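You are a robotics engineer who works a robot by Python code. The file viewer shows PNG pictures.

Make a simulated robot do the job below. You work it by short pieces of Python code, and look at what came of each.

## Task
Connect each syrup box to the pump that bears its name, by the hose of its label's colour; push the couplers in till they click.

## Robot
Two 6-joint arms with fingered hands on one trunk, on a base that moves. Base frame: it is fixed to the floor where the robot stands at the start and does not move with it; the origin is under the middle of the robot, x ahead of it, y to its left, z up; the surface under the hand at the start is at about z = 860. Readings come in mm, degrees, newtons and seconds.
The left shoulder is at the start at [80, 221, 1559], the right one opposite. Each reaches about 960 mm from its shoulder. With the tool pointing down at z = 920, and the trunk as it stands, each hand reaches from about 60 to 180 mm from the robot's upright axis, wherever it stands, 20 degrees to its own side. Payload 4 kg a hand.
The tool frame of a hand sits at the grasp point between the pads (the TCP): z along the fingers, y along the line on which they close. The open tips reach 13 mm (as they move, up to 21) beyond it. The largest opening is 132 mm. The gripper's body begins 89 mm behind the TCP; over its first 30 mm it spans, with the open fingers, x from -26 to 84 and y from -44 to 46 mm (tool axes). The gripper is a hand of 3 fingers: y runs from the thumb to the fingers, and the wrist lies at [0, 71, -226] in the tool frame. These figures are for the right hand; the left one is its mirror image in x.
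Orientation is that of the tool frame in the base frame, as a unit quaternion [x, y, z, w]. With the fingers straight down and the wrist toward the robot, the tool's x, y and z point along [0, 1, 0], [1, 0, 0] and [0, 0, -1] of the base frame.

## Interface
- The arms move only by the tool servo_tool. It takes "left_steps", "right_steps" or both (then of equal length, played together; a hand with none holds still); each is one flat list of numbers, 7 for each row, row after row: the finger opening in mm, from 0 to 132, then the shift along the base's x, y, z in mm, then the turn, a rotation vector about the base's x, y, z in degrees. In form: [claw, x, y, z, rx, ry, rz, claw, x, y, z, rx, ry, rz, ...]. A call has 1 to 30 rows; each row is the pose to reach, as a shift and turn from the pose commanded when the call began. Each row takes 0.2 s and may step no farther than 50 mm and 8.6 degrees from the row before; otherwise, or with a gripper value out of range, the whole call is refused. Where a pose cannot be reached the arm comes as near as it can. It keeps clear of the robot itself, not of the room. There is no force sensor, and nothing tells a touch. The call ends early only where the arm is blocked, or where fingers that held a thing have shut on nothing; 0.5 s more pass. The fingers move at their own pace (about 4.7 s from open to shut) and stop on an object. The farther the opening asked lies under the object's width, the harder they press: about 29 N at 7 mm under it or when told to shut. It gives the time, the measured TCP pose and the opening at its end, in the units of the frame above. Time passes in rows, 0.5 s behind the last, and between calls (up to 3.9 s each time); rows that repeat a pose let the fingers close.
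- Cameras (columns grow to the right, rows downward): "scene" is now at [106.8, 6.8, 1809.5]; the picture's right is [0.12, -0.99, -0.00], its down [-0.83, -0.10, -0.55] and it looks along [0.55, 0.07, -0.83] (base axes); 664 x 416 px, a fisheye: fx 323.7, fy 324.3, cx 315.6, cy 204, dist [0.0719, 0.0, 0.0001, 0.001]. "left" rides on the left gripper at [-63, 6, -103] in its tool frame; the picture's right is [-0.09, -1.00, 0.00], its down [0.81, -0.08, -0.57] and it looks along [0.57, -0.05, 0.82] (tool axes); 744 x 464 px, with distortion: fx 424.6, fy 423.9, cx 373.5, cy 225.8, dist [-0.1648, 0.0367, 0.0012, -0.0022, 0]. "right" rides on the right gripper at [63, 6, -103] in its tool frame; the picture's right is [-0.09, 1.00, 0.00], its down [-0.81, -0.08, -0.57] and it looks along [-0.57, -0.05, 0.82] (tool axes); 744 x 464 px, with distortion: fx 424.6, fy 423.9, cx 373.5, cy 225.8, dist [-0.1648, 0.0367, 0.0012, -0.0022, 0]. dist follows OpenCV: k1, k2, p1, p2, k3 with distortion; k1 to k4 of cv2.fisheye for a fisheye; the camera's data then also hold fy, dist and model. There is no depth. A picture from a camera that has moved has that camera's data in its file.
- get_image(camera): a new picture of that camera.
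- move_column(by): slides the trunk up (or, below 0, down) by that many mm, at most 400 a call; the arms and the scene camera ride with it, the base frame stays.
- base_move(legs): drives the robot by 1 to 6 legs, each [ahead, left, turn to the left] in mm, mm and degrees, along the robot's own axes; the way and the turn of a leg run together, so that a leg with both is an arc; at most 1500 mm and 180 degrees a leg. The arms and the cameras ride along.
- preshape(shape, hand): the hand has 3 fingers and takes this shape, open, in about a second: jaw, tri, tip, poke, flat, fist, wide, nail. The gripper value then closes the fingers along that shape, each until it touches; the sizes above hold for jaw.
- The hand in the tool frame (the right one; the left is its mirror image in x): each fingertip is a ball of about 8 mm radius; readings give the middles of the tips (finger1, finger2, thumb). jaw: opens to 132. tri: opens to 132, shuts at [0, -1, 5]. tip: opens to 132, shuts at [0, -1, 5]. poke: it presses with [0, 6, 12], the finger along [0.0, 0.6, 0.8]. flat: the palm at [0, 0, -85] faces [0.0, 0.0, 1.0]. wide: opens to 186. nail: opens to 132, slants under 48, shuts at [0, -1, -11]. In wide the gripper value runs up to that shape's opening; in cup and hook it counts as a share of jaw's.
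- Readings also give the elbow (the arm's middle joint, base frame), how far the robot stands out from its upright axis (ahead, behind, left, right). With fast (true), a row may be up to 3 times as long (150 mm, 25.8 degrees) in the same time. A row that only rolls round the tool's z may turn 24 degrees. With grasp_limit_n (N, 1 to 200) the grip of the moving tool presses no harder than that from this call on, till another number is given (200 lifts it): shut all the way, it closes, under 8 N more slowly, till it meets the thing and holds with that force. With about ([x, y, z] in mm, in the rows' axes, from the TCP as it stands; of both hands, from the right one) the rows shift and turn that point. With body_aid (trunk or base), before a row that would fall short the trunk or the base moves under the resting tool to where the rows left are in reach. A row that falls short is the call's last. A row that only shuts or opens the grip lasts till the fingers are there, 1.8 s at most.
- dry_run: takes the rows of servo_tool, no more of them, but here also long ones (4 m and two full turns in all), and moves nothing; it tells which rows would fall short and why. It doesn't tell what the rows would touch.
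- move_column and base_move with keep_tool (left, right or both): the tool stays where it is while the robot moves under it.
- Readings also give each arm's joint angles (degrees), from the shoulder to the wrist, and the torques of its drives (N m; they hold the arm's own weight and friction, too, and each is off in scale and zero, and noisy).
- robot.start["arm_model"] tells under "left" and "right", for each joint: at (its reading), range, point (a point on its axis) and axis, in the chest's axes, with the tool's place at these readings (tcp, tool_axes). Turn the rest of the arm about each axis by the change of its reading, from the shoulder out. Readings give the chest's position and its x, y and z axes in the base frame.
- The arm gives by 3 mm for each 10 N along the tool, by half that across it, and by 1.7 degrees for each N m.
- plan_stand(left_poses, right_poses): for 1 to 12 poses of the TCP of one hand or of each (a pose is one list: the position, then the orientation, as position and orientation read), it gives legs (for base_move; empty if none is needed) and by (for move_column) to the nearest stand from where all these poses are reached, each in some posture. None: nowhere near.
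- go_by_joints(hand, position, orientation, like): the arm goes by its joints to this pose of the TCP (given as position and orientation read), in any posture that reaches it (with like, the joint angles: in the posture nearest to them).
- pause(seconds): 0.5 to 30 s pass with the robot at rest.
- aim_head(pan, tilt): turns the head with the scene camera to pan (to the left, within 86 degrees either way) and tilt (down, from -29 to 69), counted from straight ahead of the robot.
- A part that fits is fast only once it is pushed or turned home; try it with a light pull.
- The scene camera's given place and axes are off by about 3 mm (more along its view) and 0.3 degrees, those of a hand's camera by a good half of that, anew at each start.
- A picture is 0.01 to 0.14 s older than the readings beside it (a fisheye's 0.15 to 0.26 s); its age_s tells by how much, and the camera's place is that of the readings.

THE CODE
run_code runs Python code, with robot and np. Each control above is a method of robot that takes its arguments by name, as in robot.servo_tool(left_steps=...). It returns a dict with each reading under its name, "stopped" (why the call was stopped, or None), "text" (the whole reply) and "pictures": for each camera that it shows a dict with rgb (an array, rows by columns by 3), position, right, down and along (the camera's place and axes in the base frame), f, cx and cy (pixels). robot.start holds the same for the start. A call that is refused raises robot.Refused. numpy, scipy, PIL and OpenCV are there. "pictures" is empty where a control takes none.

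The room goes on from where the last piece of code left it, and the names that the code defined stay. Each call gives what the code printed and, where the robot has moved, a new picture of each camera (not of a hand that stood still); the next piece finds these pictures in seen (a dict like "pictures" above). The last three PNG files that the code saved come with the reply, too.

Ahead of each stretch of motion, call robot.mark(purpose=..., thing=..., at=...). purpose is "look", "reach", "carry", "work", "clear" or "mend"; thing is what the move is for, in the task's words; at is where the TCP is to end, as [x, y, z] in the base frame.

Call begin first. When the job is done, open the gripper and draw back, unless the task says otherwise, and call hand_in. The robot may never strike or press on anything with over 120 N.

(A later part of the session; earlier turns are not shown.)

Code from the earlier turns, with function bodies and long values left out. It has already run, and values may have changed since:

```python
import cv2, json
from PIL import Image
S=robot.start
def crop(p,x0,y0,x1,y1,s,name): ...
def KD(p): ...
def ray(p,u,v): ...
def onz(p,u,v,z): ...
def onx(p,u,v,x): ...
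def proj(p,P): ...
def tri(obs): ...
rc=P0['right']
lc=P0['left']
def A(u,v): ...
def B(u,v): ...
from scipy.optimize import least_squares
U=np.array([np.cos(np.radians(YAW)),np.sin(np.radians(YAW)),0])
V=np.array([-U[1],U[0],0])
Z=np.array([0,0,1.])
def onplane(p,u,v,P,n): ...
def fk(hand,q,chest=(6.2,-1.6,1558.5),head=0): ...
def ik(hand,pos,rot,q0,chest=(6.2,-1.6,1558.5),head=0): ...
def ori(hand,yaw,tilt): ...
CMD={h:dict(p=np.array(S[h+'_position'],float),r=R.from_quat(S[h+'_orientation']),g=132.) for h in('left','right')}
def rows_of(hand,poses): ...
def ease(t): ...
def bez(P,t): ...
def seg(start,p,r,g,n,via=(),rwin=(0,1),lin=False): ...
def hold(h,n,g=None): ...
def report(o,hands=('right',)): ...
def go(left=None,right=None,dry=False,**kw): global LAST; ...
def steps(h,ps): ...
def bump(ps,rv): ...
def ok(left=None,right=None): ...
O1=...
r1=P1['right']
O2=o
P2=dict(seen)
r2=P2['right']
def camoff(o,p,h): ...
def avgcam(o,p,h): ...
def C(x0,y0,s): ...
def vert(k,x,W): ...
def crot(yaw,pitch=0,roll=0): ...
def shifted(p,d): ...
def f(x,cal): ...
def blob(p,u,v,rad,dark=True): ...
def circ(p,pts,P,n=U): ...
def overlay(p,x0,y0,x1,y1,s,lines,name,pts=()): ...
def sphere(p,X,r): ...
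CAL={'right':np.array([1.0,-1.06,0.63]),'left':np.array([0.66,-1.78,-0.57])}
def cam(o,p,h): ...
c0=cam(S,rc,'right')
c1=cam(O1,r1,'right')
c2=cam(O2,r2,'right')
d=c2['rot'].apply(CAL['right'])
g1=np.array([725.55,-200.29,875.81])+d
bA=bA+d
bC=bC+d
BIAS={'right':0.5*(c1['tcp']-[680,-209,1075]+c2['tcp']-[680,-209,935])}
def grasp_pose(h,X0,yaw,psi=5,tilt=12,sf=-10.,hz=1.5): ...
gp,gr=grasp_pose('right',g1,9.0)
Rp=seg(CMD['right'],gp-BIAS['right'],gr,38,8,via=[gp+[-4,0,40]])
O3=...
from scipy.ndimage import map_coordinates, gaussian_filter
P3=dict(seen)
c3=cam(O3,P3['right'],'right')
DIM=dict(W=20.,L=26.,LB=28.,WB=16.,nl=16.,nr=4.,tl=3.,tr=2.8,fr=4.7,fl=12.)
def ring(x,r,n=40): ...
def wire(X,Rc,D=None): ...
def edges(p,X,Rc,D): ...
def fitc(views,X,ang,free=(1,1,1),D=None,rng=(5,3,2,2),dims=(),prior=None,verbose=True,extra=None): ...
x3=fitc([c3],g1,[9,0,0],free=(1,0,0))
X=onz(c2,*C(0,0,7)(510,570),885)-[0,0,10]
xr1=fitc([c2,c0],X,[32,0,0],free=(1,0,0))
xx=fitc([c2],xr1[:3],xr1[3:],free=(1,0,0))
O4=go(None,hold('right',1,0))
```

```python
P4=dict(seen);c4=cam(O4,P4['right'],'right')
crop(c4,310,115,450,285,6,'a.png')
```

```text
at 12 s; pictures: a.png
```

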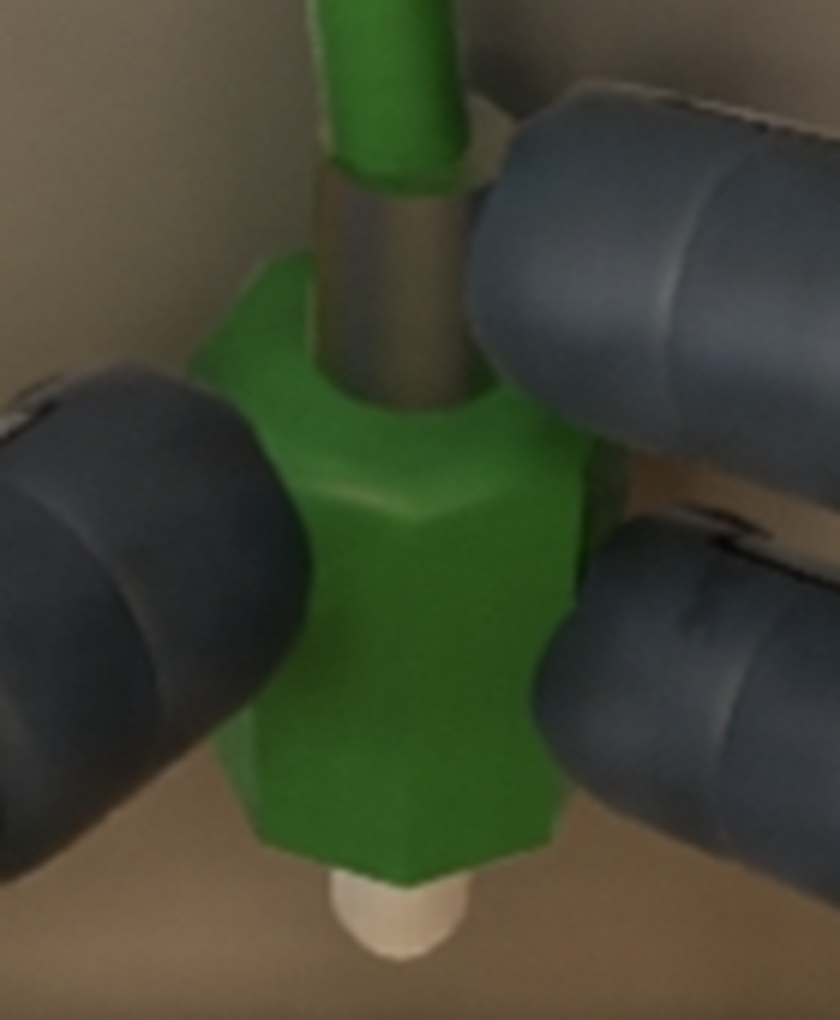

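```python
def fitp(obs,X,ang,free=(1,1,1),prior=None):
    def f(x):
        r=[proj(p,x[:3]+crot(*x[3:]).apply(vert(k,0 if e=='f' else -DIM['L'],DIM['W']) if e in 'fr' else k))[0]-uv for p,e,k,uv in obs]
        r.append((x[3:]-ang)*np.where(np.array(free)>0,.02,30))
        if prior: r.append(np.atleast_1d(prior(x)))
        return np.concatenate(r)
    s=least_squares(f,np.r_[X,ang]);print('pts',s.x,round(s.fun.std(),2));return s.x
a=C(310,115,6)
x4=fitp([(c4,'f',1,a(408,887)),(c4,'f',2,a(260,842)),(c4,'f',0,a(552,842)),(c4,'r',1,a(415,520)),(c4,'r',0,a(582,470)),(c4,'f',3,a(210,740)),(c4,'r',3,a(187,368)),(c4,'r',4,a(270,262))],x3[:3],[9,0,20])
x4e=fitc([c4],x4[:3],x4[3:],rng=(1.5,1.5))
L=wire(x4e[:3],crot(*x4e[3:6]))+[(sphere(c4,c4['tcp']+c4['rot'].apply(t),8),(255,0,255)) for t in O4['right_fingertips']]
overlay(c4,270,115,490,285,5,L,'a.png')
L=wire(x3[:3],crot(*x3[3:6]))+[(sphere(c3,c3['tcp']+c3['rot'].apply(t),8),(255,0,255)) for t in O3['right_fingertips']]
overlay(c3,230,115,530,285,4,L,'b.png')
for t in O4['right_fingertips']: print(crot(x4e[3],x4e[4]).inv().apply(c4['tcp']+c4['rot'].apply(t)-x4e[:3]))
print(c4['tcp'])
```

```text
pts [ 724.59 -200.97  875.13    8.35    1.56   24.44] 0.53
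fit [ 724.75 -201.27  874.88    7.79    0.85   23.9 ] rms 0.16 n 77 sd [0.61 0.1  0.44 0.3  0.4  0.42]
[-32.85  10.01  -1.57]
[-10.46  15.14   3.24]
[-19.62 -13.28   4.3 ]
[ 704.04 -204.57  880.63]
at 12 s; pictures: a.png, b.png
```

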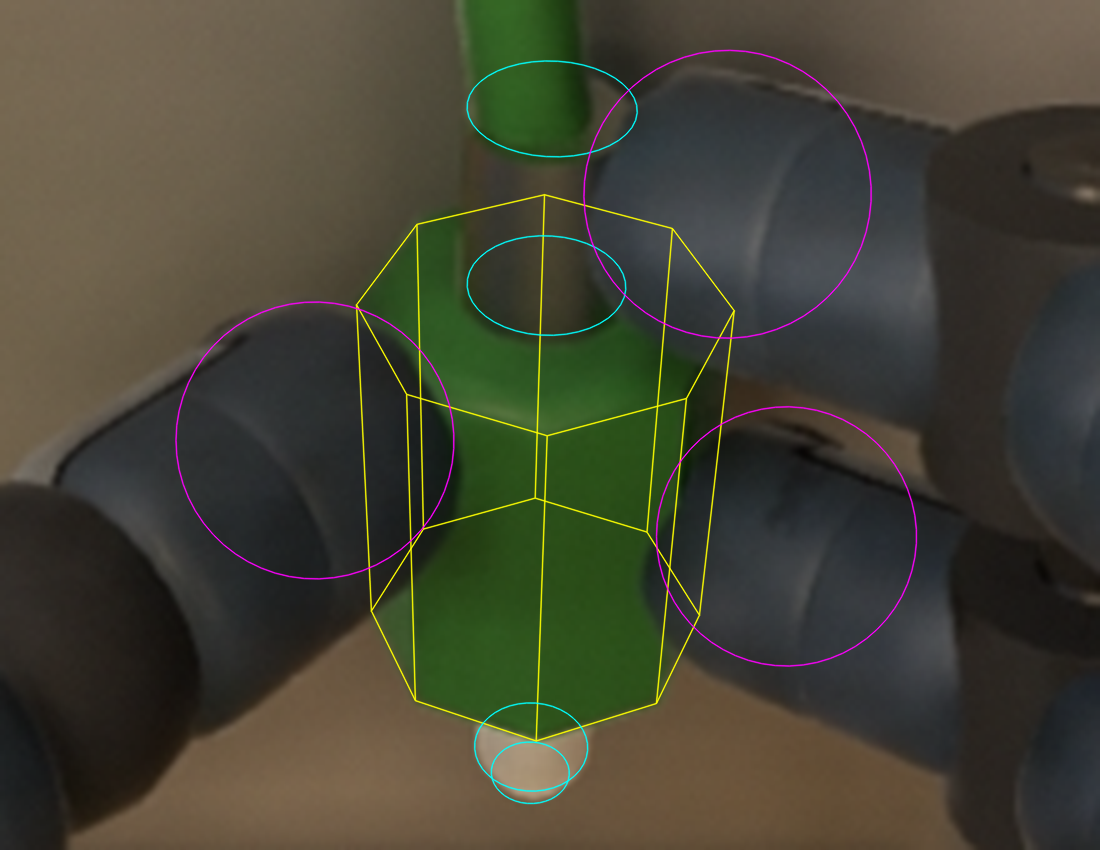

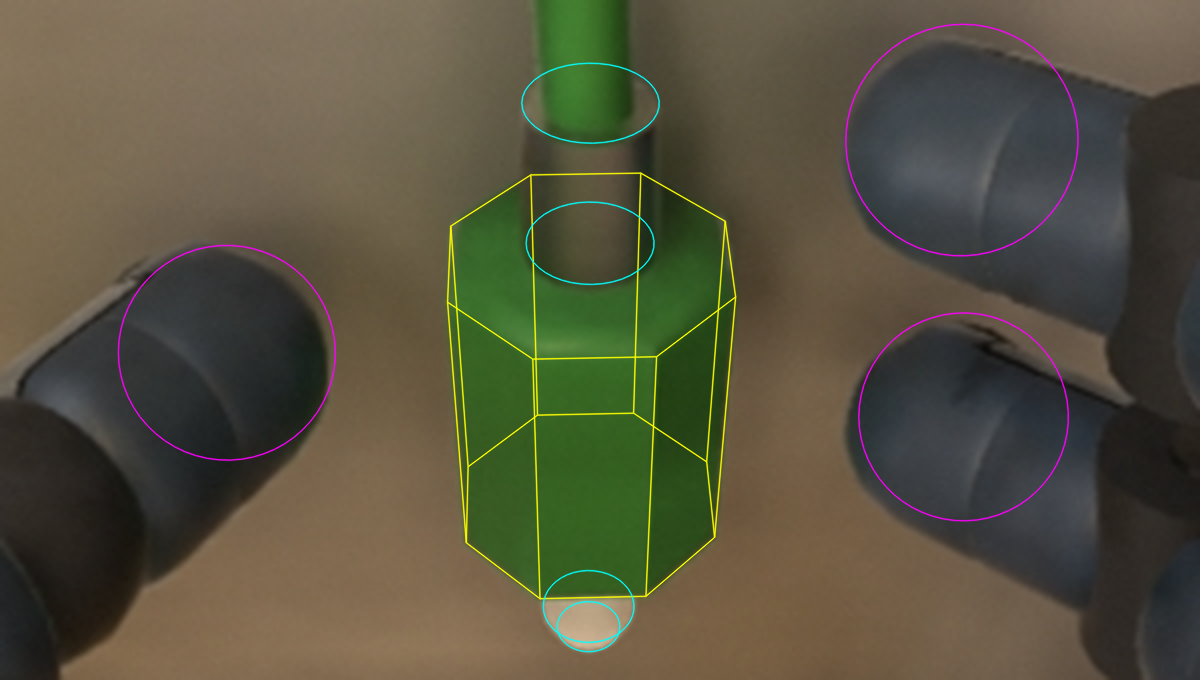

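```python
l0=cam(S,lc,'left');l2=cam(O2,P2['left'],'left')
def two(p,tips,boxes,name,s=6):
    ims=[]
    for bx in boxes:
        overlay(p,*bx,s,[(sphere(p,p['tcp']+p['rot'].apply(t),8),(255,255,0)) for t in tips],'t.jpg');ims.append(np.array(Image.open('t.jpg')))
    Image.fromarray(np.hstack(ims)).save(name)
two(c0,[[12,74,5],[-12,74,5],[0,-75,4]],[(80,150,200,290),(570,100,690,240)],'a.png')
two(l0,[[12,74,5],[-12,74,5],[0,-75,4]],[(70,100,190,240),(550,150,670,290)],'b.png')
crop(l2,190,0,300,90,8,'c.png')
```

```text
at 12 s; pictures: a.png, b.png, c.png
```

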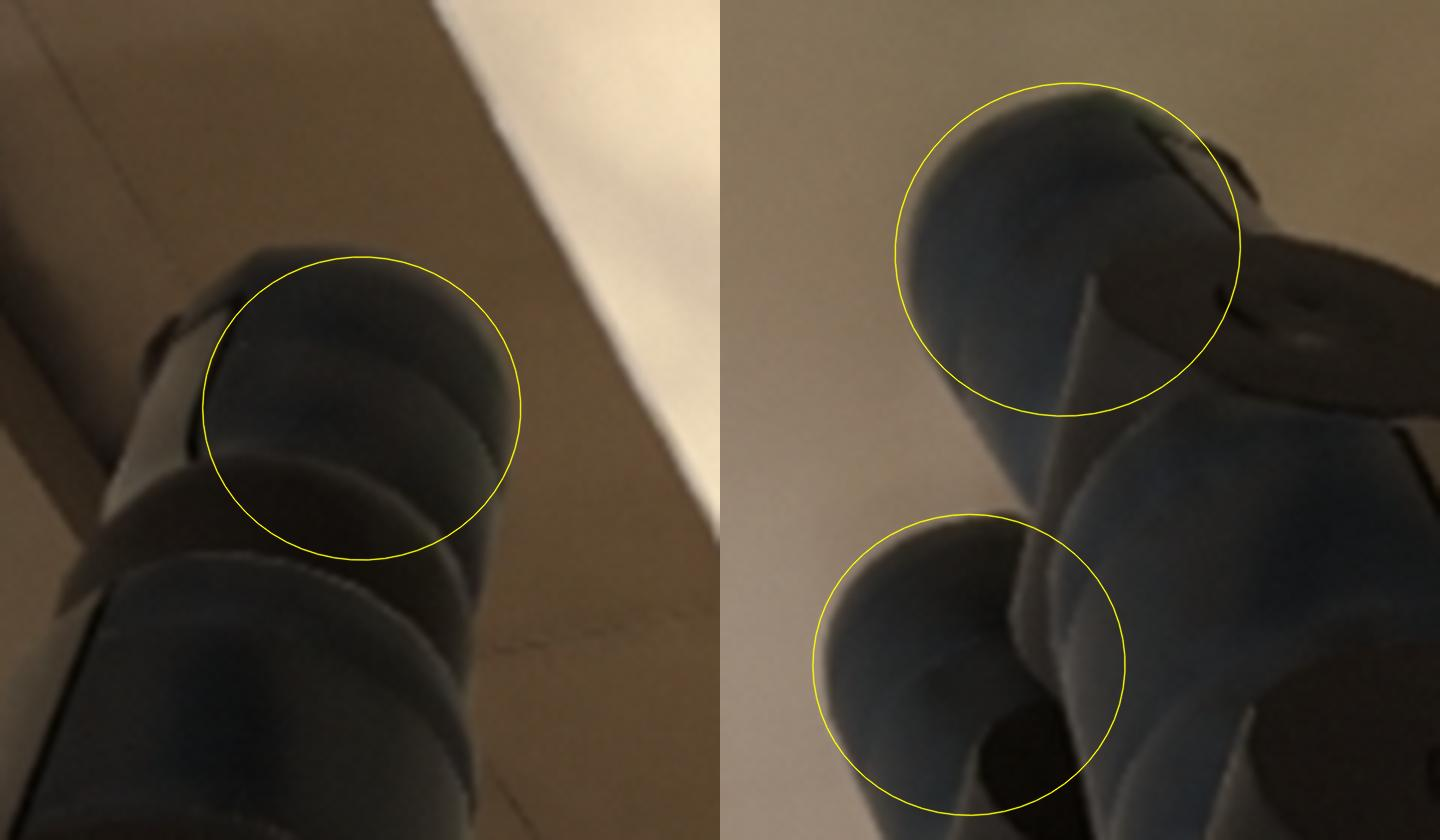

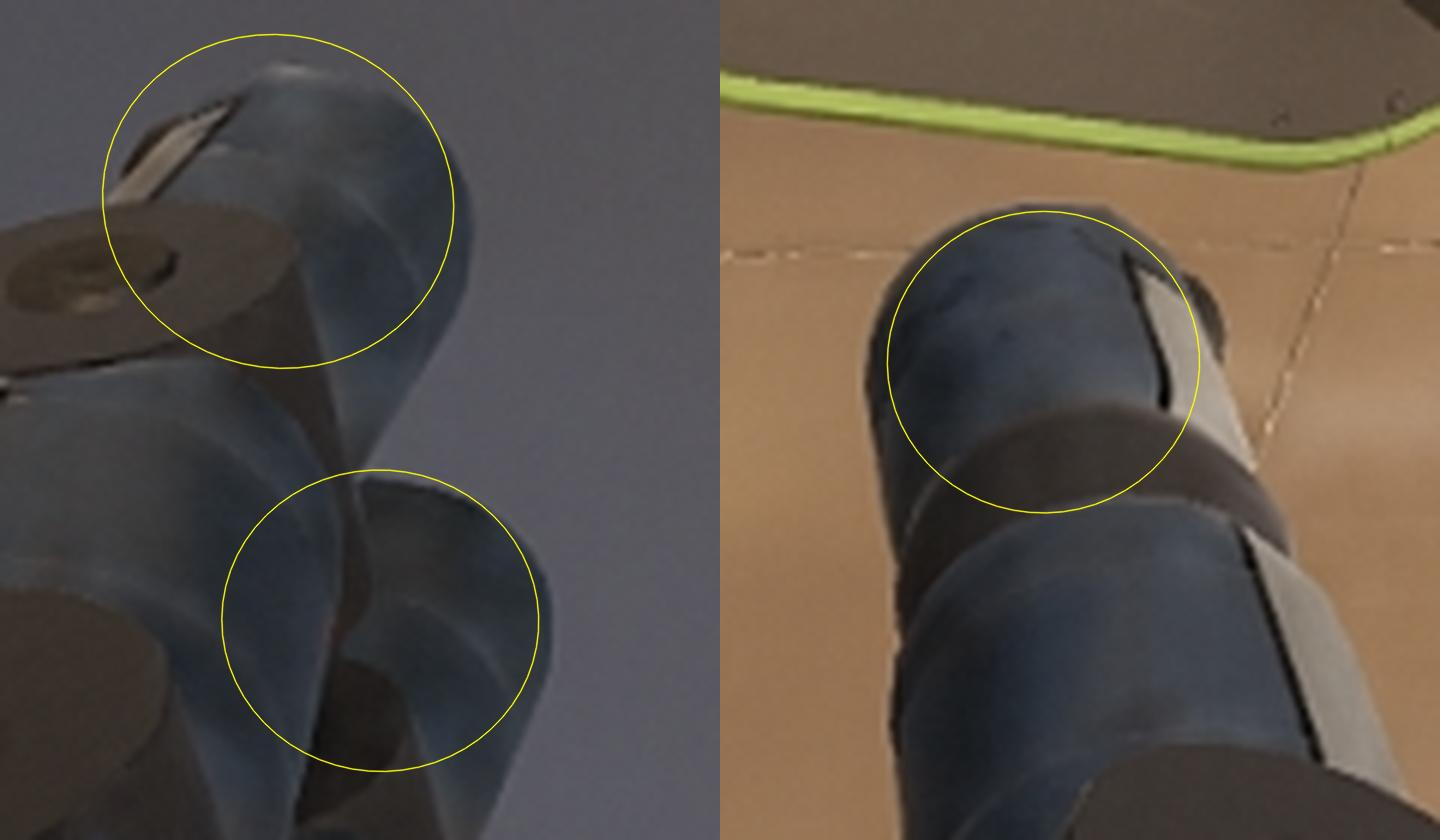

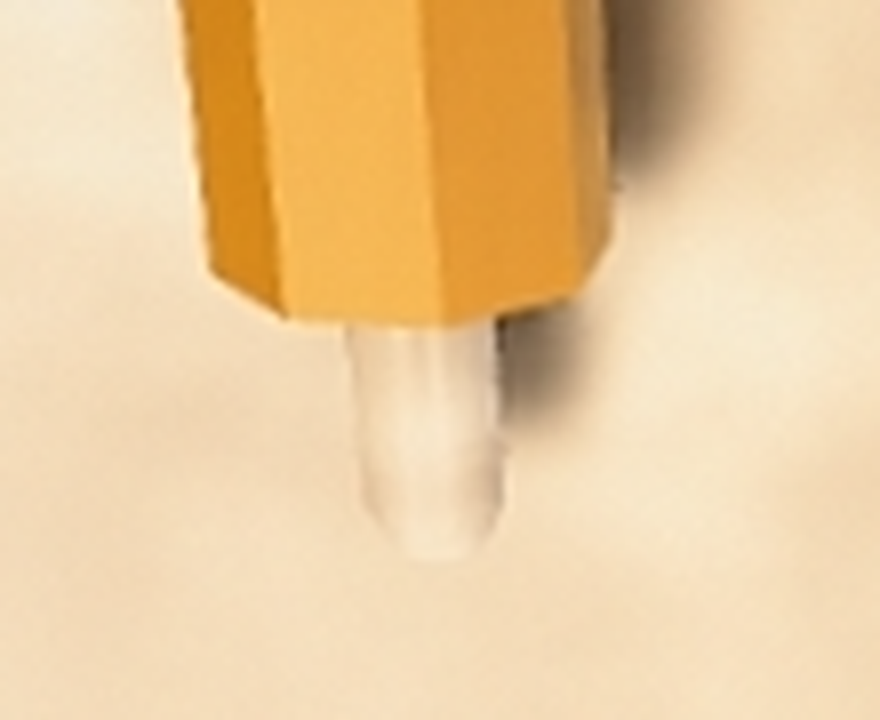

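```python
CAL['right']=np.array([1.0,-1.06,0.63])+2.7*np.array([-0.57,-0.05,0.82])
CAL['left']=np.array([0.66,-1.78,-0.57])-0.7*np.array([0.57,-0.05,0.82])-0.4*np.array([0.81,-0.08,-0.57])
c0=cam(S,rc,'right');c1=cam(O1,r1,'right');c2=cam(O2,r2,'right');c3=cam(O3,P3['right'],'right');c4=cam(O4,P4['right'],'right');l0=cam(S,lc,'left');l2=cam(O2,P2['left'],'left')
a=C(190,0,8)
X=onz(l2,*a(420,320),881)-[0,0,10]
xo=fitp([(l2,'f',0,a(212,272)),(l2,'f',1,a(285,320)),(l2,'f',2,a(443,327)),(l2,'f',3,a(580,292)),(l2,'f',4,a(614,235))],X,[186,0,0],free=(1,0,1))
xo=fitc([l2],xo[:3],xo[3:],free=(1,0,1),rng=(2,2,1.5));overlay(l2,190,0,300,90,8,wire(xo[:3],crot(*xo[3:6])),'a.png')
x3=fitc([c3],x3[:3]+2.7*c3['along'],[9,0,0],free=(1,0,0));x0=fitc([c0],np.array([724.09,-199.26,875.44])+2.7*c0['along'],[9,0,0],free=(1,0,0),rng=(2,2))
x2=fitc([c2],g1+2.7*c2['along'],[9,0,0],free=(1,0,0),rng=(2,2,1.5))
for t in O3['right_fingertips']: print(crot(x3[3]).inv().apply(c3['tcp']+c3['rot'].apply(t)-x3[:3]))
hs=[(c1,*blob(c1,329.5,124.5,10)[0]),(c2,*blob(c2,317.5,291,15)[0]),(c3,*blob(c3,272,393,20)[0]),(c4,*blob(c4,270,388,20)[0])]
bA,e=tri(hs);print(bA,e,bA@U,bA@V)
for p,uv,rd in((c1,(329.5,124.5),28),(c2,(317.5,292),40),(c3,(272,396),56),(c4,(270,391),56)): print(circ(p,blob(p,*uv,rd,False)[1],bA),circ(p,blob(p,*uv,rd*.4)[1],bA))
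```

```text
pts [589.05 260.21 867.94 190.19   0.01 146.79] 4.61
fit [587.95 262.15 865.68 183.46   0.01 160.23] rms 0.19 n 50 sd [0.33 0.2  0.66 0.41 0.01 0.55]
fit [ 725.82 -201.79  872.67    8.8     0.     -0.  ] rms 0.11 n 115 sd [0.16 0.04 0.13 0.13 0.01 0.01]
fit [ 723.95 -200.79  873.22    8.86    0.     -0.  ] rms 0.1 n 133 sd [0.23 0.08 0.31 0.18 0.01 0.01]
fit [ 726.24 -201.72  874.42    9.07    0.     -0.  ] rms 0.07 n 80 sd [0.32 0.06 0.32 0.22 0.01 0.01]
[-36.54  25.78  -0.39]
[-13.8   28.63   4.41]
[-19.9  -27.04   2.11]
[ 777.59 -233.06  906.17] [0.62, 0.88, 0.61, 0.23] 744.5285061625714 -323.4951055580987
(array([0.52, 0.38]), array([35.62, 36.14]), 74) (array([ 0.55, -0.39]), array([8.89, 9.17]), 73)
(array([-0.26,  1.21]), array([35.69, 35.98]), 71) (array([-0.18,  0.93]), array([9.2 , 9.35]), 77)
(array([-0.57, -0.29]), array([35.93, 36.24]), 91) (array([-0.49, -0.52]), array([9.31, 9.46]), 90)
(array([-0.03, -0.07]), array([35.82, 35.96]), 81) (array([ 0.09, -0.29]), array([9.26, 9.44]), 77)
at 12 s; pictures: a.png
```

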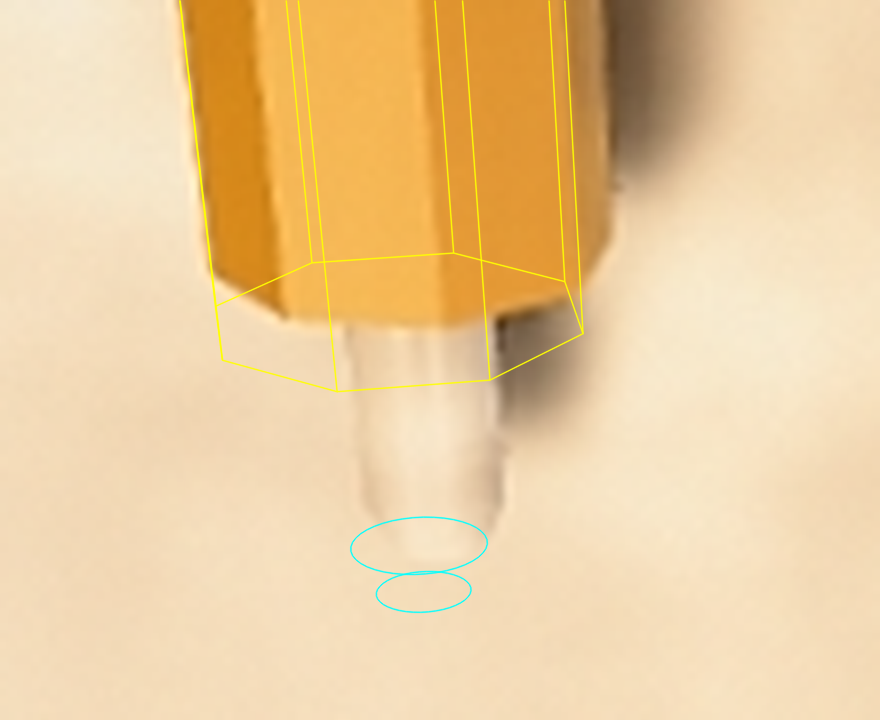

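```python
xo=fitp([(l2,'f',3,a(212,272)),(l2,'f',2,a(285,320)),(l2,'f',1,a(443,327)),(l2,'f',0,a(580,292)),(l2,'f',7,a(614,235))],X,[186,0,0],free=(1,0,1))
xo=fitc([l2],xo[:3],xo[3:],free=(1,0,1),rng=(2,2,1.5));overlay(l2,190,0,300,90,8,wire(xo[:3],crot(*xo[3:6])),'a.png')
x1=fitc([c1],g1+2.7*c1['along'],[9,0,0],free=(1,0,0),rng=(2,2,1.5))
# small bundle: camera place noise, scale of coupler, socket, ring size, box corner
cams=[c0,c1,c2,c3];fits=[x0,x1,x2,x3]
rings={1:(329.5,124.5,28),2:(317.5,292,40),3:(272,396,56)};RG={}
for i,(u,v,rd) in rings.items():
    c_,d_,_=circ(cams[i],blob(cams[i],u,v,rd,False)[1],bA);RG[i]=(bA+c_[0]*V+c_[1]*Z,d_.mean())
def f(x):
    k,Xc,Xb,dr,dc=x[0],x[1:4],x[4:7],x[7],x[8:11];N=x[11:].reshape(4,3);r=[N.ravel()/.45,dc/1.2]
    for i,(p,ft) in enumerate(zip(cams,fits)):
        o=p['position']+N[i]+p['rot'].apply(dc)
        for Xm,Xt,s_,sd in [(ft[:3],Xc,k,1.)]+([(RG[i][0],Xb,dr/RG[i][1],.4)] if i in RG else []):
            v=(Xm-p['position'])*s_;D=np.linalg.norm(v);e=o+v-Xt;al=e@v/D
            r+= [(e-al*v/D)/(D*.0012),[al/(sd*D*D/30000)]]
    return np.concatenate(r)
s=least_squares(f,np.r_[1,x3[:3],bA,36,np.zeros(15)]);print('W',20*s.x[0],s.x[1:11],'\n',s.x[11:],'sd',np.sqrt(np.diag(np.linalg.inv(s.jac.T@s.jac)))[:11]*np.r_[20,np.ones(10)],2*s.cost)
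```

```text
pts [595.1  258.87 873.64 184.03  -0.     0.45] 0.12
fit [594.75 259.09 873.07 183.35  -0.     0.06] rms 0.08 n 79 sd [0.2  0.13 0.46 0.39 0.01 0.29]
fit [ 726.07 -200.87  875.22    8.98   -0.      0.  ] rms 0.05 n 64 sd [0.56 0.11 1.13 0.38 0.01 0.01]
W 20.253156679599403 [ 726.45 -200.42  872.07  776.39 -232.36  906.74   35.93    0.87    1.03   -0.45] 
 [ 0.15 -0.04  0.16 -0.09 -0.48  0.02 -0.48  0.15 -0.51  0.43  0.37  0.32] sd [0.16 0.78 0.45 1.62 0.92 0.51 1.36 0.2  0.45 0.45 1.18] 9.158322486441481
at 12 s; pictures: a.png
```

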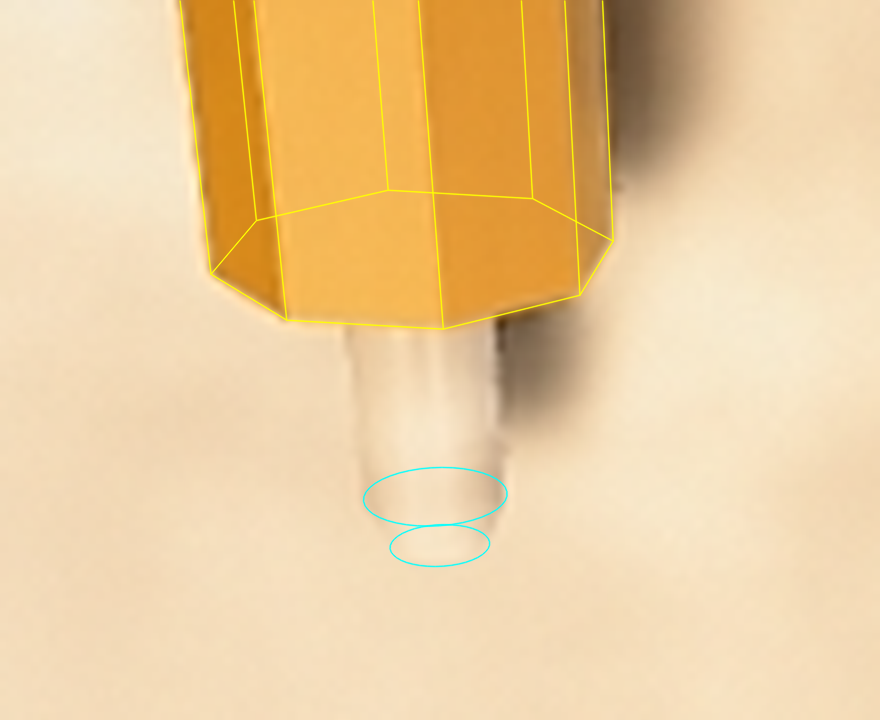

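```python
k=20.33/20
DIM={a_:b_*k for a_,b_ in DIM.items()}
x3=fitc([c3],c3['position']+(x3[:3]-c3['position'])*k,[9,0,0],free=(1,0,0),rng=(2,1.5))
a=C(310,115,6)
x4=fitp([(c4,'f',1,a(408,887)),(c4,'f',2,a(260,842)),(c4,'f',0,a(552,842)),(c4,'r',1,a(415,520)),(c4,'r',0,a(582,470)),(c4,'f',3,a(210,740)),(c4,'r',3,a(187,368)),(c4,'r',4,a(270,262))],x3[:3],[9,0,20])
BIAS['right']=np.mean([c1['tcp']-[680,-209,1075],c2['tcp']-[680,-209,935],c3['tcp']-CMD['right']['p']],0);print(BIAS)
ZA=870.8
gp,gr=grasp_pose('right',np.array([x4[0],x4[1]-.2,ZA]),8.4,psi=5,tilt=8,sf=-10.5,hz=0.3);print(gp,gp-BIAS['right']-CMD['right']['p'])
Rp=hold('right',1,31)+seg(CMD['right'],gp-BIAS['right'],gr,31,3)
robot.mark(purpose='mend',thing='green hose coupler',at=gp.tolist())
O5=go(None,Rp)
```

```text
fit [ 727.58 -201.47  871.12    8.79    0.     -0.  ] rms 0.1 n 111 sd [0.17 0.04 0.13 0.13 0.01 0.01]
pts [ 728.22 -200.3   871.76    8.35    1.56   24.44] 0.53
{'right': array([-1.02,  1.04,  2.38])}
in coupler frame: front [-10.5   18.46   0.98] thumb [-19.34 -18.46   0.3 ] rear [-34.18  16.38  -2.36]
[ 706.96 -203.72  875.06] [ 3.34  1.31 -4.92]
t 13.7 stopped None chest [3.8, 0.6, 1417.9] base [-1.9, -0.0, 0.0]
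right pos [705.9, -203.1, 875.9] err uvz [-1.87  1.89  3.22] rot err [0.43 0.08 0.1 ] grip 33.0
   tips [[11.9, 22.8, 5.4], [-12.0, 24.1, 5.3], [-0.1, -25.2, 3.6]] 
   q [-7.7, 33.4, 0.0, 58.8, -39.1, -81.7, -90.8] tau [1.26, 16.66, -0.07, 6.9, -0.15, 0.22, 0.24]
at 14 s; pictures: scene, right
```

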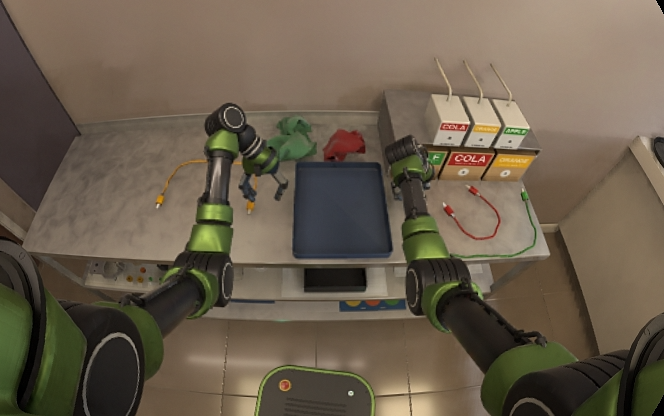

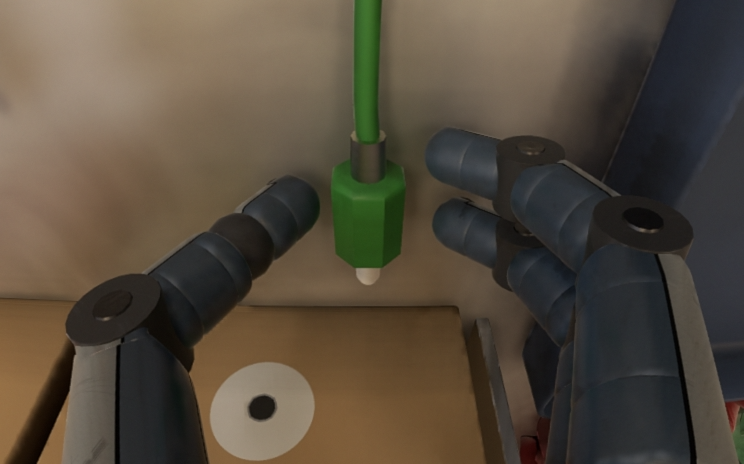

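```python
P5=dict(seen);c5=cam(O5,P5['right'],'right')
def colmask(im,col):
    f=im.astype(float)+1;r,g,b=f[...,0],f[...,1],f[...,2]
    if col=='g': return (g>1.25*r)&(g>1.5*b)
    if col=='r': return (r>2.0*g)&(r>2.0*b)
    return (r>2.3*b)&(g>1.7*b)&(r>1.1*g)&(r<2*g)
def silfit(p,col,X,ang,free=(1,0,0),zfix=None):
    # coarse fit on the colour mask
    from scipy.optimize import minimize
    m=gaussian_filter(colmask(p['rgb'],col).astype(float),1.)
    Vs=np.array([vert(k,x,DIM['W']) for k in range(8) for x in(0,-DIM['L'])])
    def un(x):
        Xc=np.array(X,float)+x[:3]
        if zfix is not None: Xc[2]=zfix
        return Xc,np.array(ang,float)+x[3:]*free*2
    def f(x):
        Xc,an=un(x);uv=proj(p,Xc+crot(*an).apply(Vs));h=cv2.convexHull(np.round(uv*16).astype(np.int32));im=np.zeros(m.shape,np.uint8);cv2.fillConvexPoly(im,h,255,cv2.LINE_AA,4)
        return -((im/255.)*(m-.4)).sum()
    s=minimize(f,np.zeros(6),method='Nelder-Mead',options=dict(initial_simplex=np.vstack([np.zeros(6),3*np.eye(6)]),xatol=.1,fatol=.5,maxfev=500))
    return np.r_[un(s.x)]
def show(p,x,name='a.png',s=5,w=110,h=95,extra=[]):
    u,v=proj(p,x[:3]+crot(*x[3:6]).apply([-8,0,0]))[0].astype(int)
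    overlay(p,max(0,u-w),max(0,v-h),min(744,u+w),min(464,v+h),s,wire(x[:3],crot(*x[3:6]))+extra,name)
def tipsin(o,p,x):
    for t in o[p['hand']+'_fingertips']: print('  tip',crot(x[3],x[4]).inv().apply(p['tcp']+p['rot'].apply(t)-x[:3]))
x=silfit(c5,'g',x3[:3],x3[3:6],zfix=ZA);print(x)
x5=fitc([c5],x[:3],x[3:],free=(1,0,0),rng=(3,2,1.5));tipsin(O5,c5,x5);show(c5,x5);print(c5['tcp'])
```

```text
[ 727.78 -202.97  870.8     7.85    0.     -0.  ]
fit [ 727.53 -202.97  870.78    7.82    0.     -0.  ] rms 0.1 n 118 sd [0.14 0.04 0.12 0.13 0.01 0.01]
  tip [-34.38  24.25  -2.03]
  tip [-10.96  27.86   1.41]
  tip [-18.05 -22.39   1.06]
[ 706.23 -203.26  875.58]
at 14 s; pictures: a.png
```

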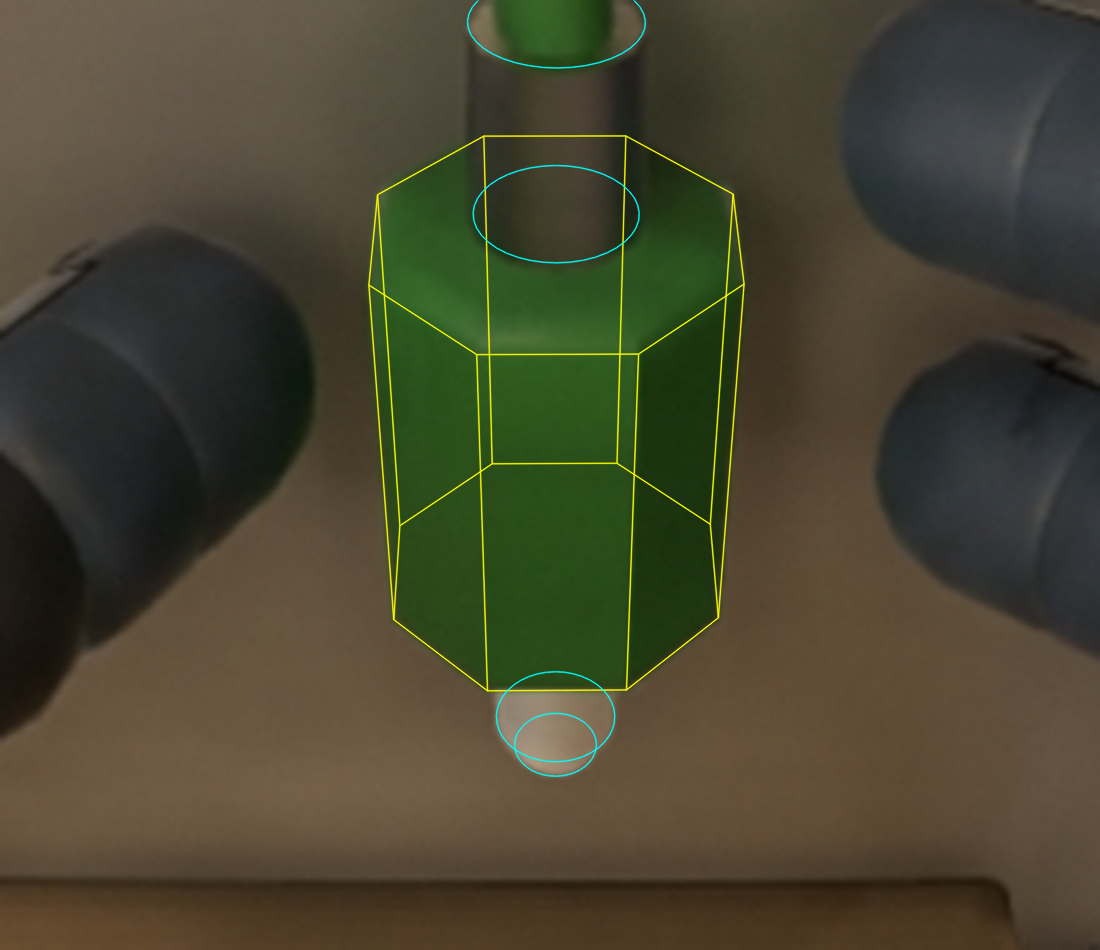

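```python
c=CMD['right'];p=c['p']-2.2*V
Rp=[(p,c['r'],0),(p,c['r'],0)]
robot.mark(purpose='reach',thing='green hose coupler',at=(p+BIAS['right']).tolist())
O6=go(None,Rp)
def snap(h,o): return cam(o,robot.get_image(camera=h)['pictures'][h],h)
c6=snap('right',O6)
x=silfit(c6,'g',x5[:3],x5[3:6],zfix=ZA);print(x)
x6=fitc([c6],x[:3],x[3:],rng=(3,2,1.5));tipsin(O6,c6,x6);show(c6,x6);print(c6['tcp'])
```

```text
t 14.8 stopped None chest [3.6, 1.2, 1417.8] base [-1.9, -0.0, 0.0]
right pos [707.0, -203.7, 875.5] err uvz [-0.85  3.37  2.82] rot err [0.42 0.08 0.21] grip 17.3
   tips [[11.6, 15.6, 5.2], [-12.1, 16.4, 5.4], [0.5, -17.5, 4.2]] 
   q [-7.4, 33.5, 0.0, 58.7, -39.0, -81.6, -90.9] tau [1.9, 15.25, -0.1, 6.22, -0.45, 0.05, 0.11]
[ 727.23 -202.46  870.8     7.97    0.     -0.  ]
fit [ 728.02 -202.38  869.89    7.46    0.58   -0.37] rms 0.24 n 117 sd [0.21 0.05 0.17 0.17 0.27 0.29]
  tip [-33.26  15.51  -0.58]
  tip [-9.96 18.8   2.3 ]
  tip [-18.9  -16.26   1.57]
[ 707.17 -204.    875.63]
at 15 s; pictures: scene, right, a.png
```

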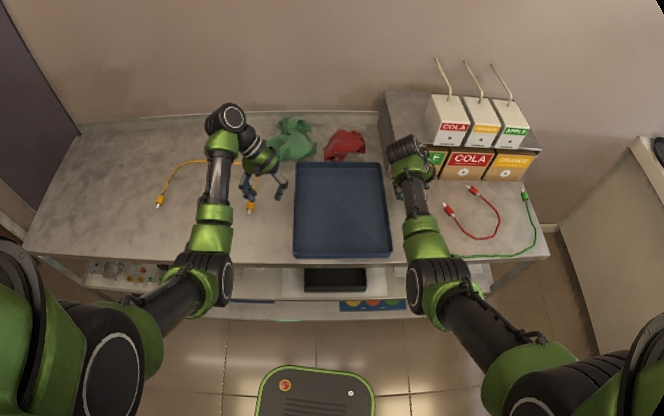

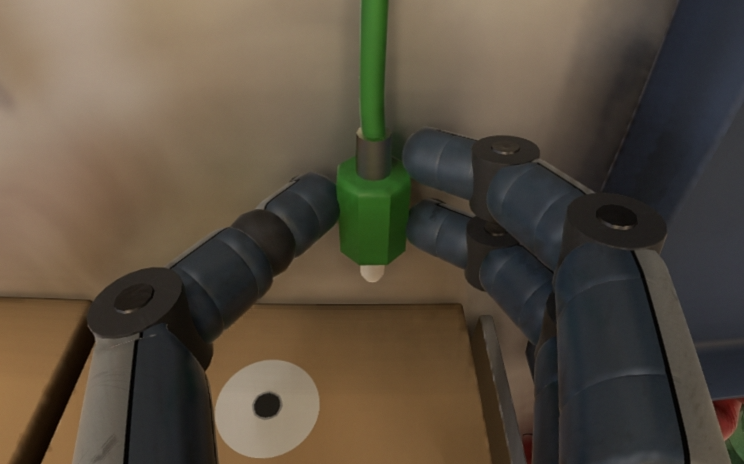

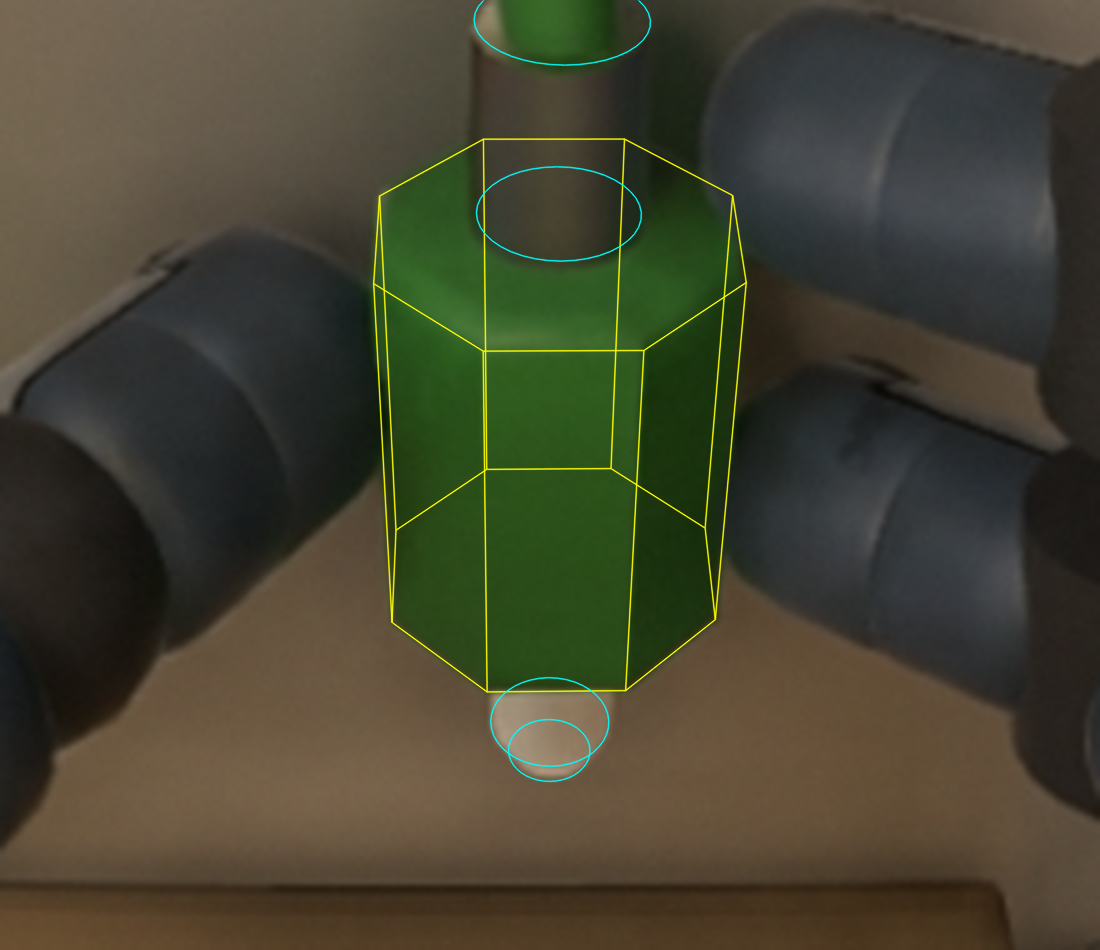

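```python
def samples(p,Xc,Rc,d,held):
    # list of (function dims->local points, local tangents, weight)
    out=[];cl=Rc.inv().apply(p['position']-Xc)
    for e in edges(p,Xc,Rc,d):
        A_=lambda d,e=e:vert(e[0][0],-d['L']*e[0][1],d['W']);B_=lambda d,e=e:vert(e[1][0],-d['L']*e[1][1],d['W'])
        ab=proj(p,Xc+Rc.apply([A_(d),B_(d)]));ln=np.linalg.norm(ab[1]-ab[0])
        if ln<5: continue
        t=np.linspace(.12,.88,max(3,int(ln/2.5)))
        out.append((lambda d,t=t,A_=A_,B_=B_:np.outer(1-t,A_(d))+np.outer(t,B_(d)),np.tile(B_(d)-A_(d),(len(t),1)),e[2],'b'))
    ph=np.arctan2(cl[2],cl[1]);rho=np.hypot(cl[1],cl[2])
    for sg in(1,-1):
        an=ph+sg*np.arccos(d['nr']/rho);t=np.linspace(.1,.95,10)
        out.append((lambda d,t=t,an=an:np.stack([t*(d['nl']-d['tl']),0*t+d['nr']*np.cos(an),0*t+d['nr']*np.sin(an)],1),np.tile([1.,0,0],(10,1)),1.,'n'))
    sl=(d['nr']-d['tr'])/d['tl'];cs=(d['tr']+sl*(d['nl']-cl[0]))/rho
    if abs(cs)<1:
        h=np.arccos(cs)
        for sg in(1,-1):
            an=ph+sg*h;t=np.array([.2,.5,.8])
            out.append((lambda d,t=t,an=an:np.stack([d['nl']-d['tl']*t,(d['tr']+(d['nr']-d['tr'])*t)*np.cos(an),(d['tr']+(d['nr']-d['tr'])*t)*np.sin(an)],1),np.tile([-1,sl*np.cos(an),sl*np.sin(an)],(3,1)),1.,'n'))
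        an=ph+np.linspace(-.9*h,.9*h,9)+(np.pi if cl[0]>d['nl'] else 0)
        out.append((lambda d,an=an:np.stack([0*an+d['nl'],d['tr']*np.cos(an),d['tr']*np.sin(an)],1),np.stack([0*an,-np.sin(an),np.cos(an)],1),1.5,'n'))
    return out
def fit2(p,x,col='g',free=(1,1,1),rng=(3,2,1.5),dims=(),nip=True,prior=None,verbose=True,held=False,fixpose=False):
    x=np.r_[x[:6],[DIM[k] for k in dims]].astype(float);x0=x.copy()
    im=gaussian_filter(p['rgb'].astype(float),(.6,.6,0))
    fing=((im[...,2]>=.85*im[...,0])&(im.max(2)<110)&~colmask(im,col))|(im.max(2)<38)
    def un(x): d=dict(DIM);d.update(zip(dims,x[6:]));return x[:3],crot(*x[3:6]),d
    for rg in rng:
        Xc,Rc,d=un(x);M=[]
        hull=cv2.convexHull(proj(p,Xc+Rc.apply([vert(k,xx,d['W']) for k in range(8) for xx in(0,-d['L'])])).astype(np.float32));cen=hull[:,0].mean(0)
        for fn,T,wt,kind in samples(p,Xc,Rc,d,held):
            if kind=='n' and not nip: continue
            Pl=fn(d);uv=proj(p,Xc+Rc.apply(Pl));t=proj(p,Xc+Rc.apply(Pl+.01*T/np.linalg.norm(T,axis=1)[:,None]))-uv;n=t[:,::-1]*[1,-1];n/=np.linalg.norm(n,axis=1)[:,None]
            s=np.arange(-rg-.5,rg+.51,.1);G=uv[:,None,:]+s[None,:,None]*n[:,None,:]
            I=np.stack([map_coordinates(im[:,:,c],[G[...,1],G[...,0]],order=1,mode='nearest') for c in range(3)],-1)
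            g=np.linalg.norm(I[:,10:]-I[:,:-10],axis=-1);ss=s[5:-5];mx=g.max(1);j=g.argmax(1)
            w=np.clip(g-.6*mx[:,None],0,None)*(abs(ss[None]-ss[j][:,None])<1.5);off=(w*ss).sum(1)/(w.sum(1)+1e-9)
            good=(mx>2.5)&(j>0)&(j<len(ss)-1)&(uv[:,0]>2)&(uv[:,1]>2)&(uv[:,0]<741)&(uv[:,1]<461)
            if kind=='n': good&=np.array([cv2.pointPolygonTest(hull,(float(a),float(b)),True)<-2 for a,b in uv])
            if held:
                for o_ in(-3,3):
                    q=uv+o_*n;good&=map_coordinates(fing.astype(float),[q[:,1],q[:,0]],order=1,mode='nearest')<.3
            if good.any(): M.append((fn,good,(uv+off[:,None]*n)[good],n[good],wt*np.clip(mx[good]/10,0,1)))
        def f(x):
            Xc,Rc,d=un(x);Pl=np.vstack([m[0](d)[m[1]] for m in M])
            r=[np.concatenate([m[4] for m in M])*((proj(p,Xc+Rc.apply(Pl))-np.vstack([m[2] for m in M]))*np.vstack([m[3] for m in M])).sum(1)]
            r.append((x[3:6]-x0[3:6])*np.where(np.array(free)>0,.01,30))
            if fixpose: r.append((x[:6]-x0[:6])*50)
            if prior: r.append(np.atleast_1d(prior(x)))
            return np.concatenate(r)
        s_=least_squares(f,x,loss='soft_l1',f_scale=.2);x=s_.x
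    if verbose: print('fit',x,'rms',round(float(s_.fun.std()),2),'n',len(s_.fun),'sd',.3*np.sqrt(np.diag(np.linalg.pinv(s_.jac.T@s_.jac))))
    return x
x0=fitc([c0],c0['position']+(x0[:3]-c0['position'])*k,[9,0,0],free=(1,0,0),rng=(2,1.5))
xo=fitc([l2],l2['position']+(xo[:3]-l2['position'])*k,xo[3:6],free=(1,0,0),rng=(2,1.5))
a=C(0,0,7)
xr1=fitp([(c2,'f',7,a(622,440)),(c2,'f',0,a(560,515)),(c2,'f',1,a(455,628)),(c2,'f',2,a(380,708)),(c2,'r',0,a(135,158)),(c2,'r',1,a(25,280)),(c2,'r',7,a(215,90))],[675,-330,871],[33,0,0],free=(1,0,0))
xr1=fitc([c2],xr1[:3],xr1[3:],free=(1,0,0),rng=(2,1.5))
for p,x,col in((c5,x5,'g'),(c3,x3,'g'),(c0,x0,'g'),(l2,xo,'o'),(c2,xr1,'r')): fit2(p,x,col,dims=('nl','nr','tr','tl'),fixpose=True,rng=(2,1.5,1.5))
def edgeline(p,a,b,n=30,rg=5):
    im=gaussian_filter(p['rgb'].astype(float),(.8,.8,0));a=np.array(a,float);b=np.array(b,float);nn=(b-a)[::-1]*[1,-1];nn/=np.linalg.norm(nn);out=[]
    for t in np.linspace(0,1,n):
        s=np.arange(-rg,rg,.1);G=a+(b-a)*t+s[:,None]*nn
        I=np.stack([map_coordinates(im[:,:,c],[G[:,1],G[:,0]],order=1) for c in range(3)],-1);g=np.linalg.norm(I[10:]-I[:-10],axis=-1);out.append(G[5:-5][g.argmax()])
    return np.array(out)
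for p,a_,b_ in((c5,(225,305),(450,307)),(c3,(235,294),(450,295)),(c2,(280,229),(440,217)),(c1,(250,102),(420,85))):
    Q=np.array([onz(p,*uv,860.6) for uv in edgeline(p,a_,b_)]);k_=np.polyfit(Q[:,1],Q[:,0],1);print('face yaw',-np.degrees(np.arctan(k_[0])),(Q@U).mean())
Q=np.array([onz(c1,*uv,860.6) for uv in np.vstack([edgeline(c1,(250,102),(420,85)),edgeline(c1,(80,127),(222,106)),edgeline(c1,(5,138),(60,130))])]);print(-np.degrees(np.arctan(np.polyfit(Q[:,1],Q[:,0],1)[0])))
```

```text
fit [ 725.92 -201.48  870.42    8.86   -0.     -0.  ] rms 0.09 n 134 sd [0.24 0.08 0.31 0.18 0.01 0.01]
fit [593.56 259.9  870.07 183.35  -0.     0.06] rms 0.08 n 79 sd [0.2  0.13 0.46 0.39 0.01 0.01]
pts [ 678.04 -330.35  871.27   33.33   -0.     -0.  ] 0.39
fit [ 677.89 -330.2   871.63   32.73   -0.     -0.  ] rms 0.07 n 127 sd [0.14 0.19 0.24 0.2  0.01 0.01]
fit [ 727.53 -202.97  870.78    7.82    0.     -0.     17.17    4.05    2.82    2.59] rms 0.1 n 168 sd [0.01 0.01 0.01 0.01 0.01 0.01 0.25 0.06 0.17 0.3 ]
code24:13: RuntimeWarning: invalid value encountered in arccos
  an=ph+sg*np.arccos(d['nr']/rho);t=np.linspace(.1,.95,10)
fit [ 727.58 -201.47  871.12    8.79    0.     -0.     16.85   49.7     2.99  111.  ] rms 0.09 n 154 sd [0.01 0.01 0.01 0.01 0.01 0.01 0.33 0.12 0.21 0.05]
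fit [ 725.92 -201.48  870.42    8.86    0.     -0.     17.89    4.08    1.69    3.24] rms 0.16 n 190 sd [0.01 0.01 0.01 0.01 0.01 0.01 0.47 0.05 0.61 0.47]
fit [593.56 259.9  870.07 183.35  -0.     0.06  16.9    4.06   2.92   2.38] rms 0.13 n 124 sd [0.01 0.01 0.01 0.01 0.01 0.01 0.12 0.05 0.17 0.29]
fit [ 677.89 -330.2   871.63   32.73   -0.     -0.     17.08    4.13    2.7     2.72] rms 0.17 n 192 sd [0.01 0.01 0.01 0.01 0.01 0.01 0.05 0.05 0.16 0.25]
face yaw 7.665177630755112 745.6541657906575
face yaw 7.7135600575311924 746.314910611684
face yaw 7.66697532742178 747.7525241610839
face yaw 7.114807834814401 745.7101817244306
7.27370489906989
at 15 s; pictures: none, as the robot has not moved
```

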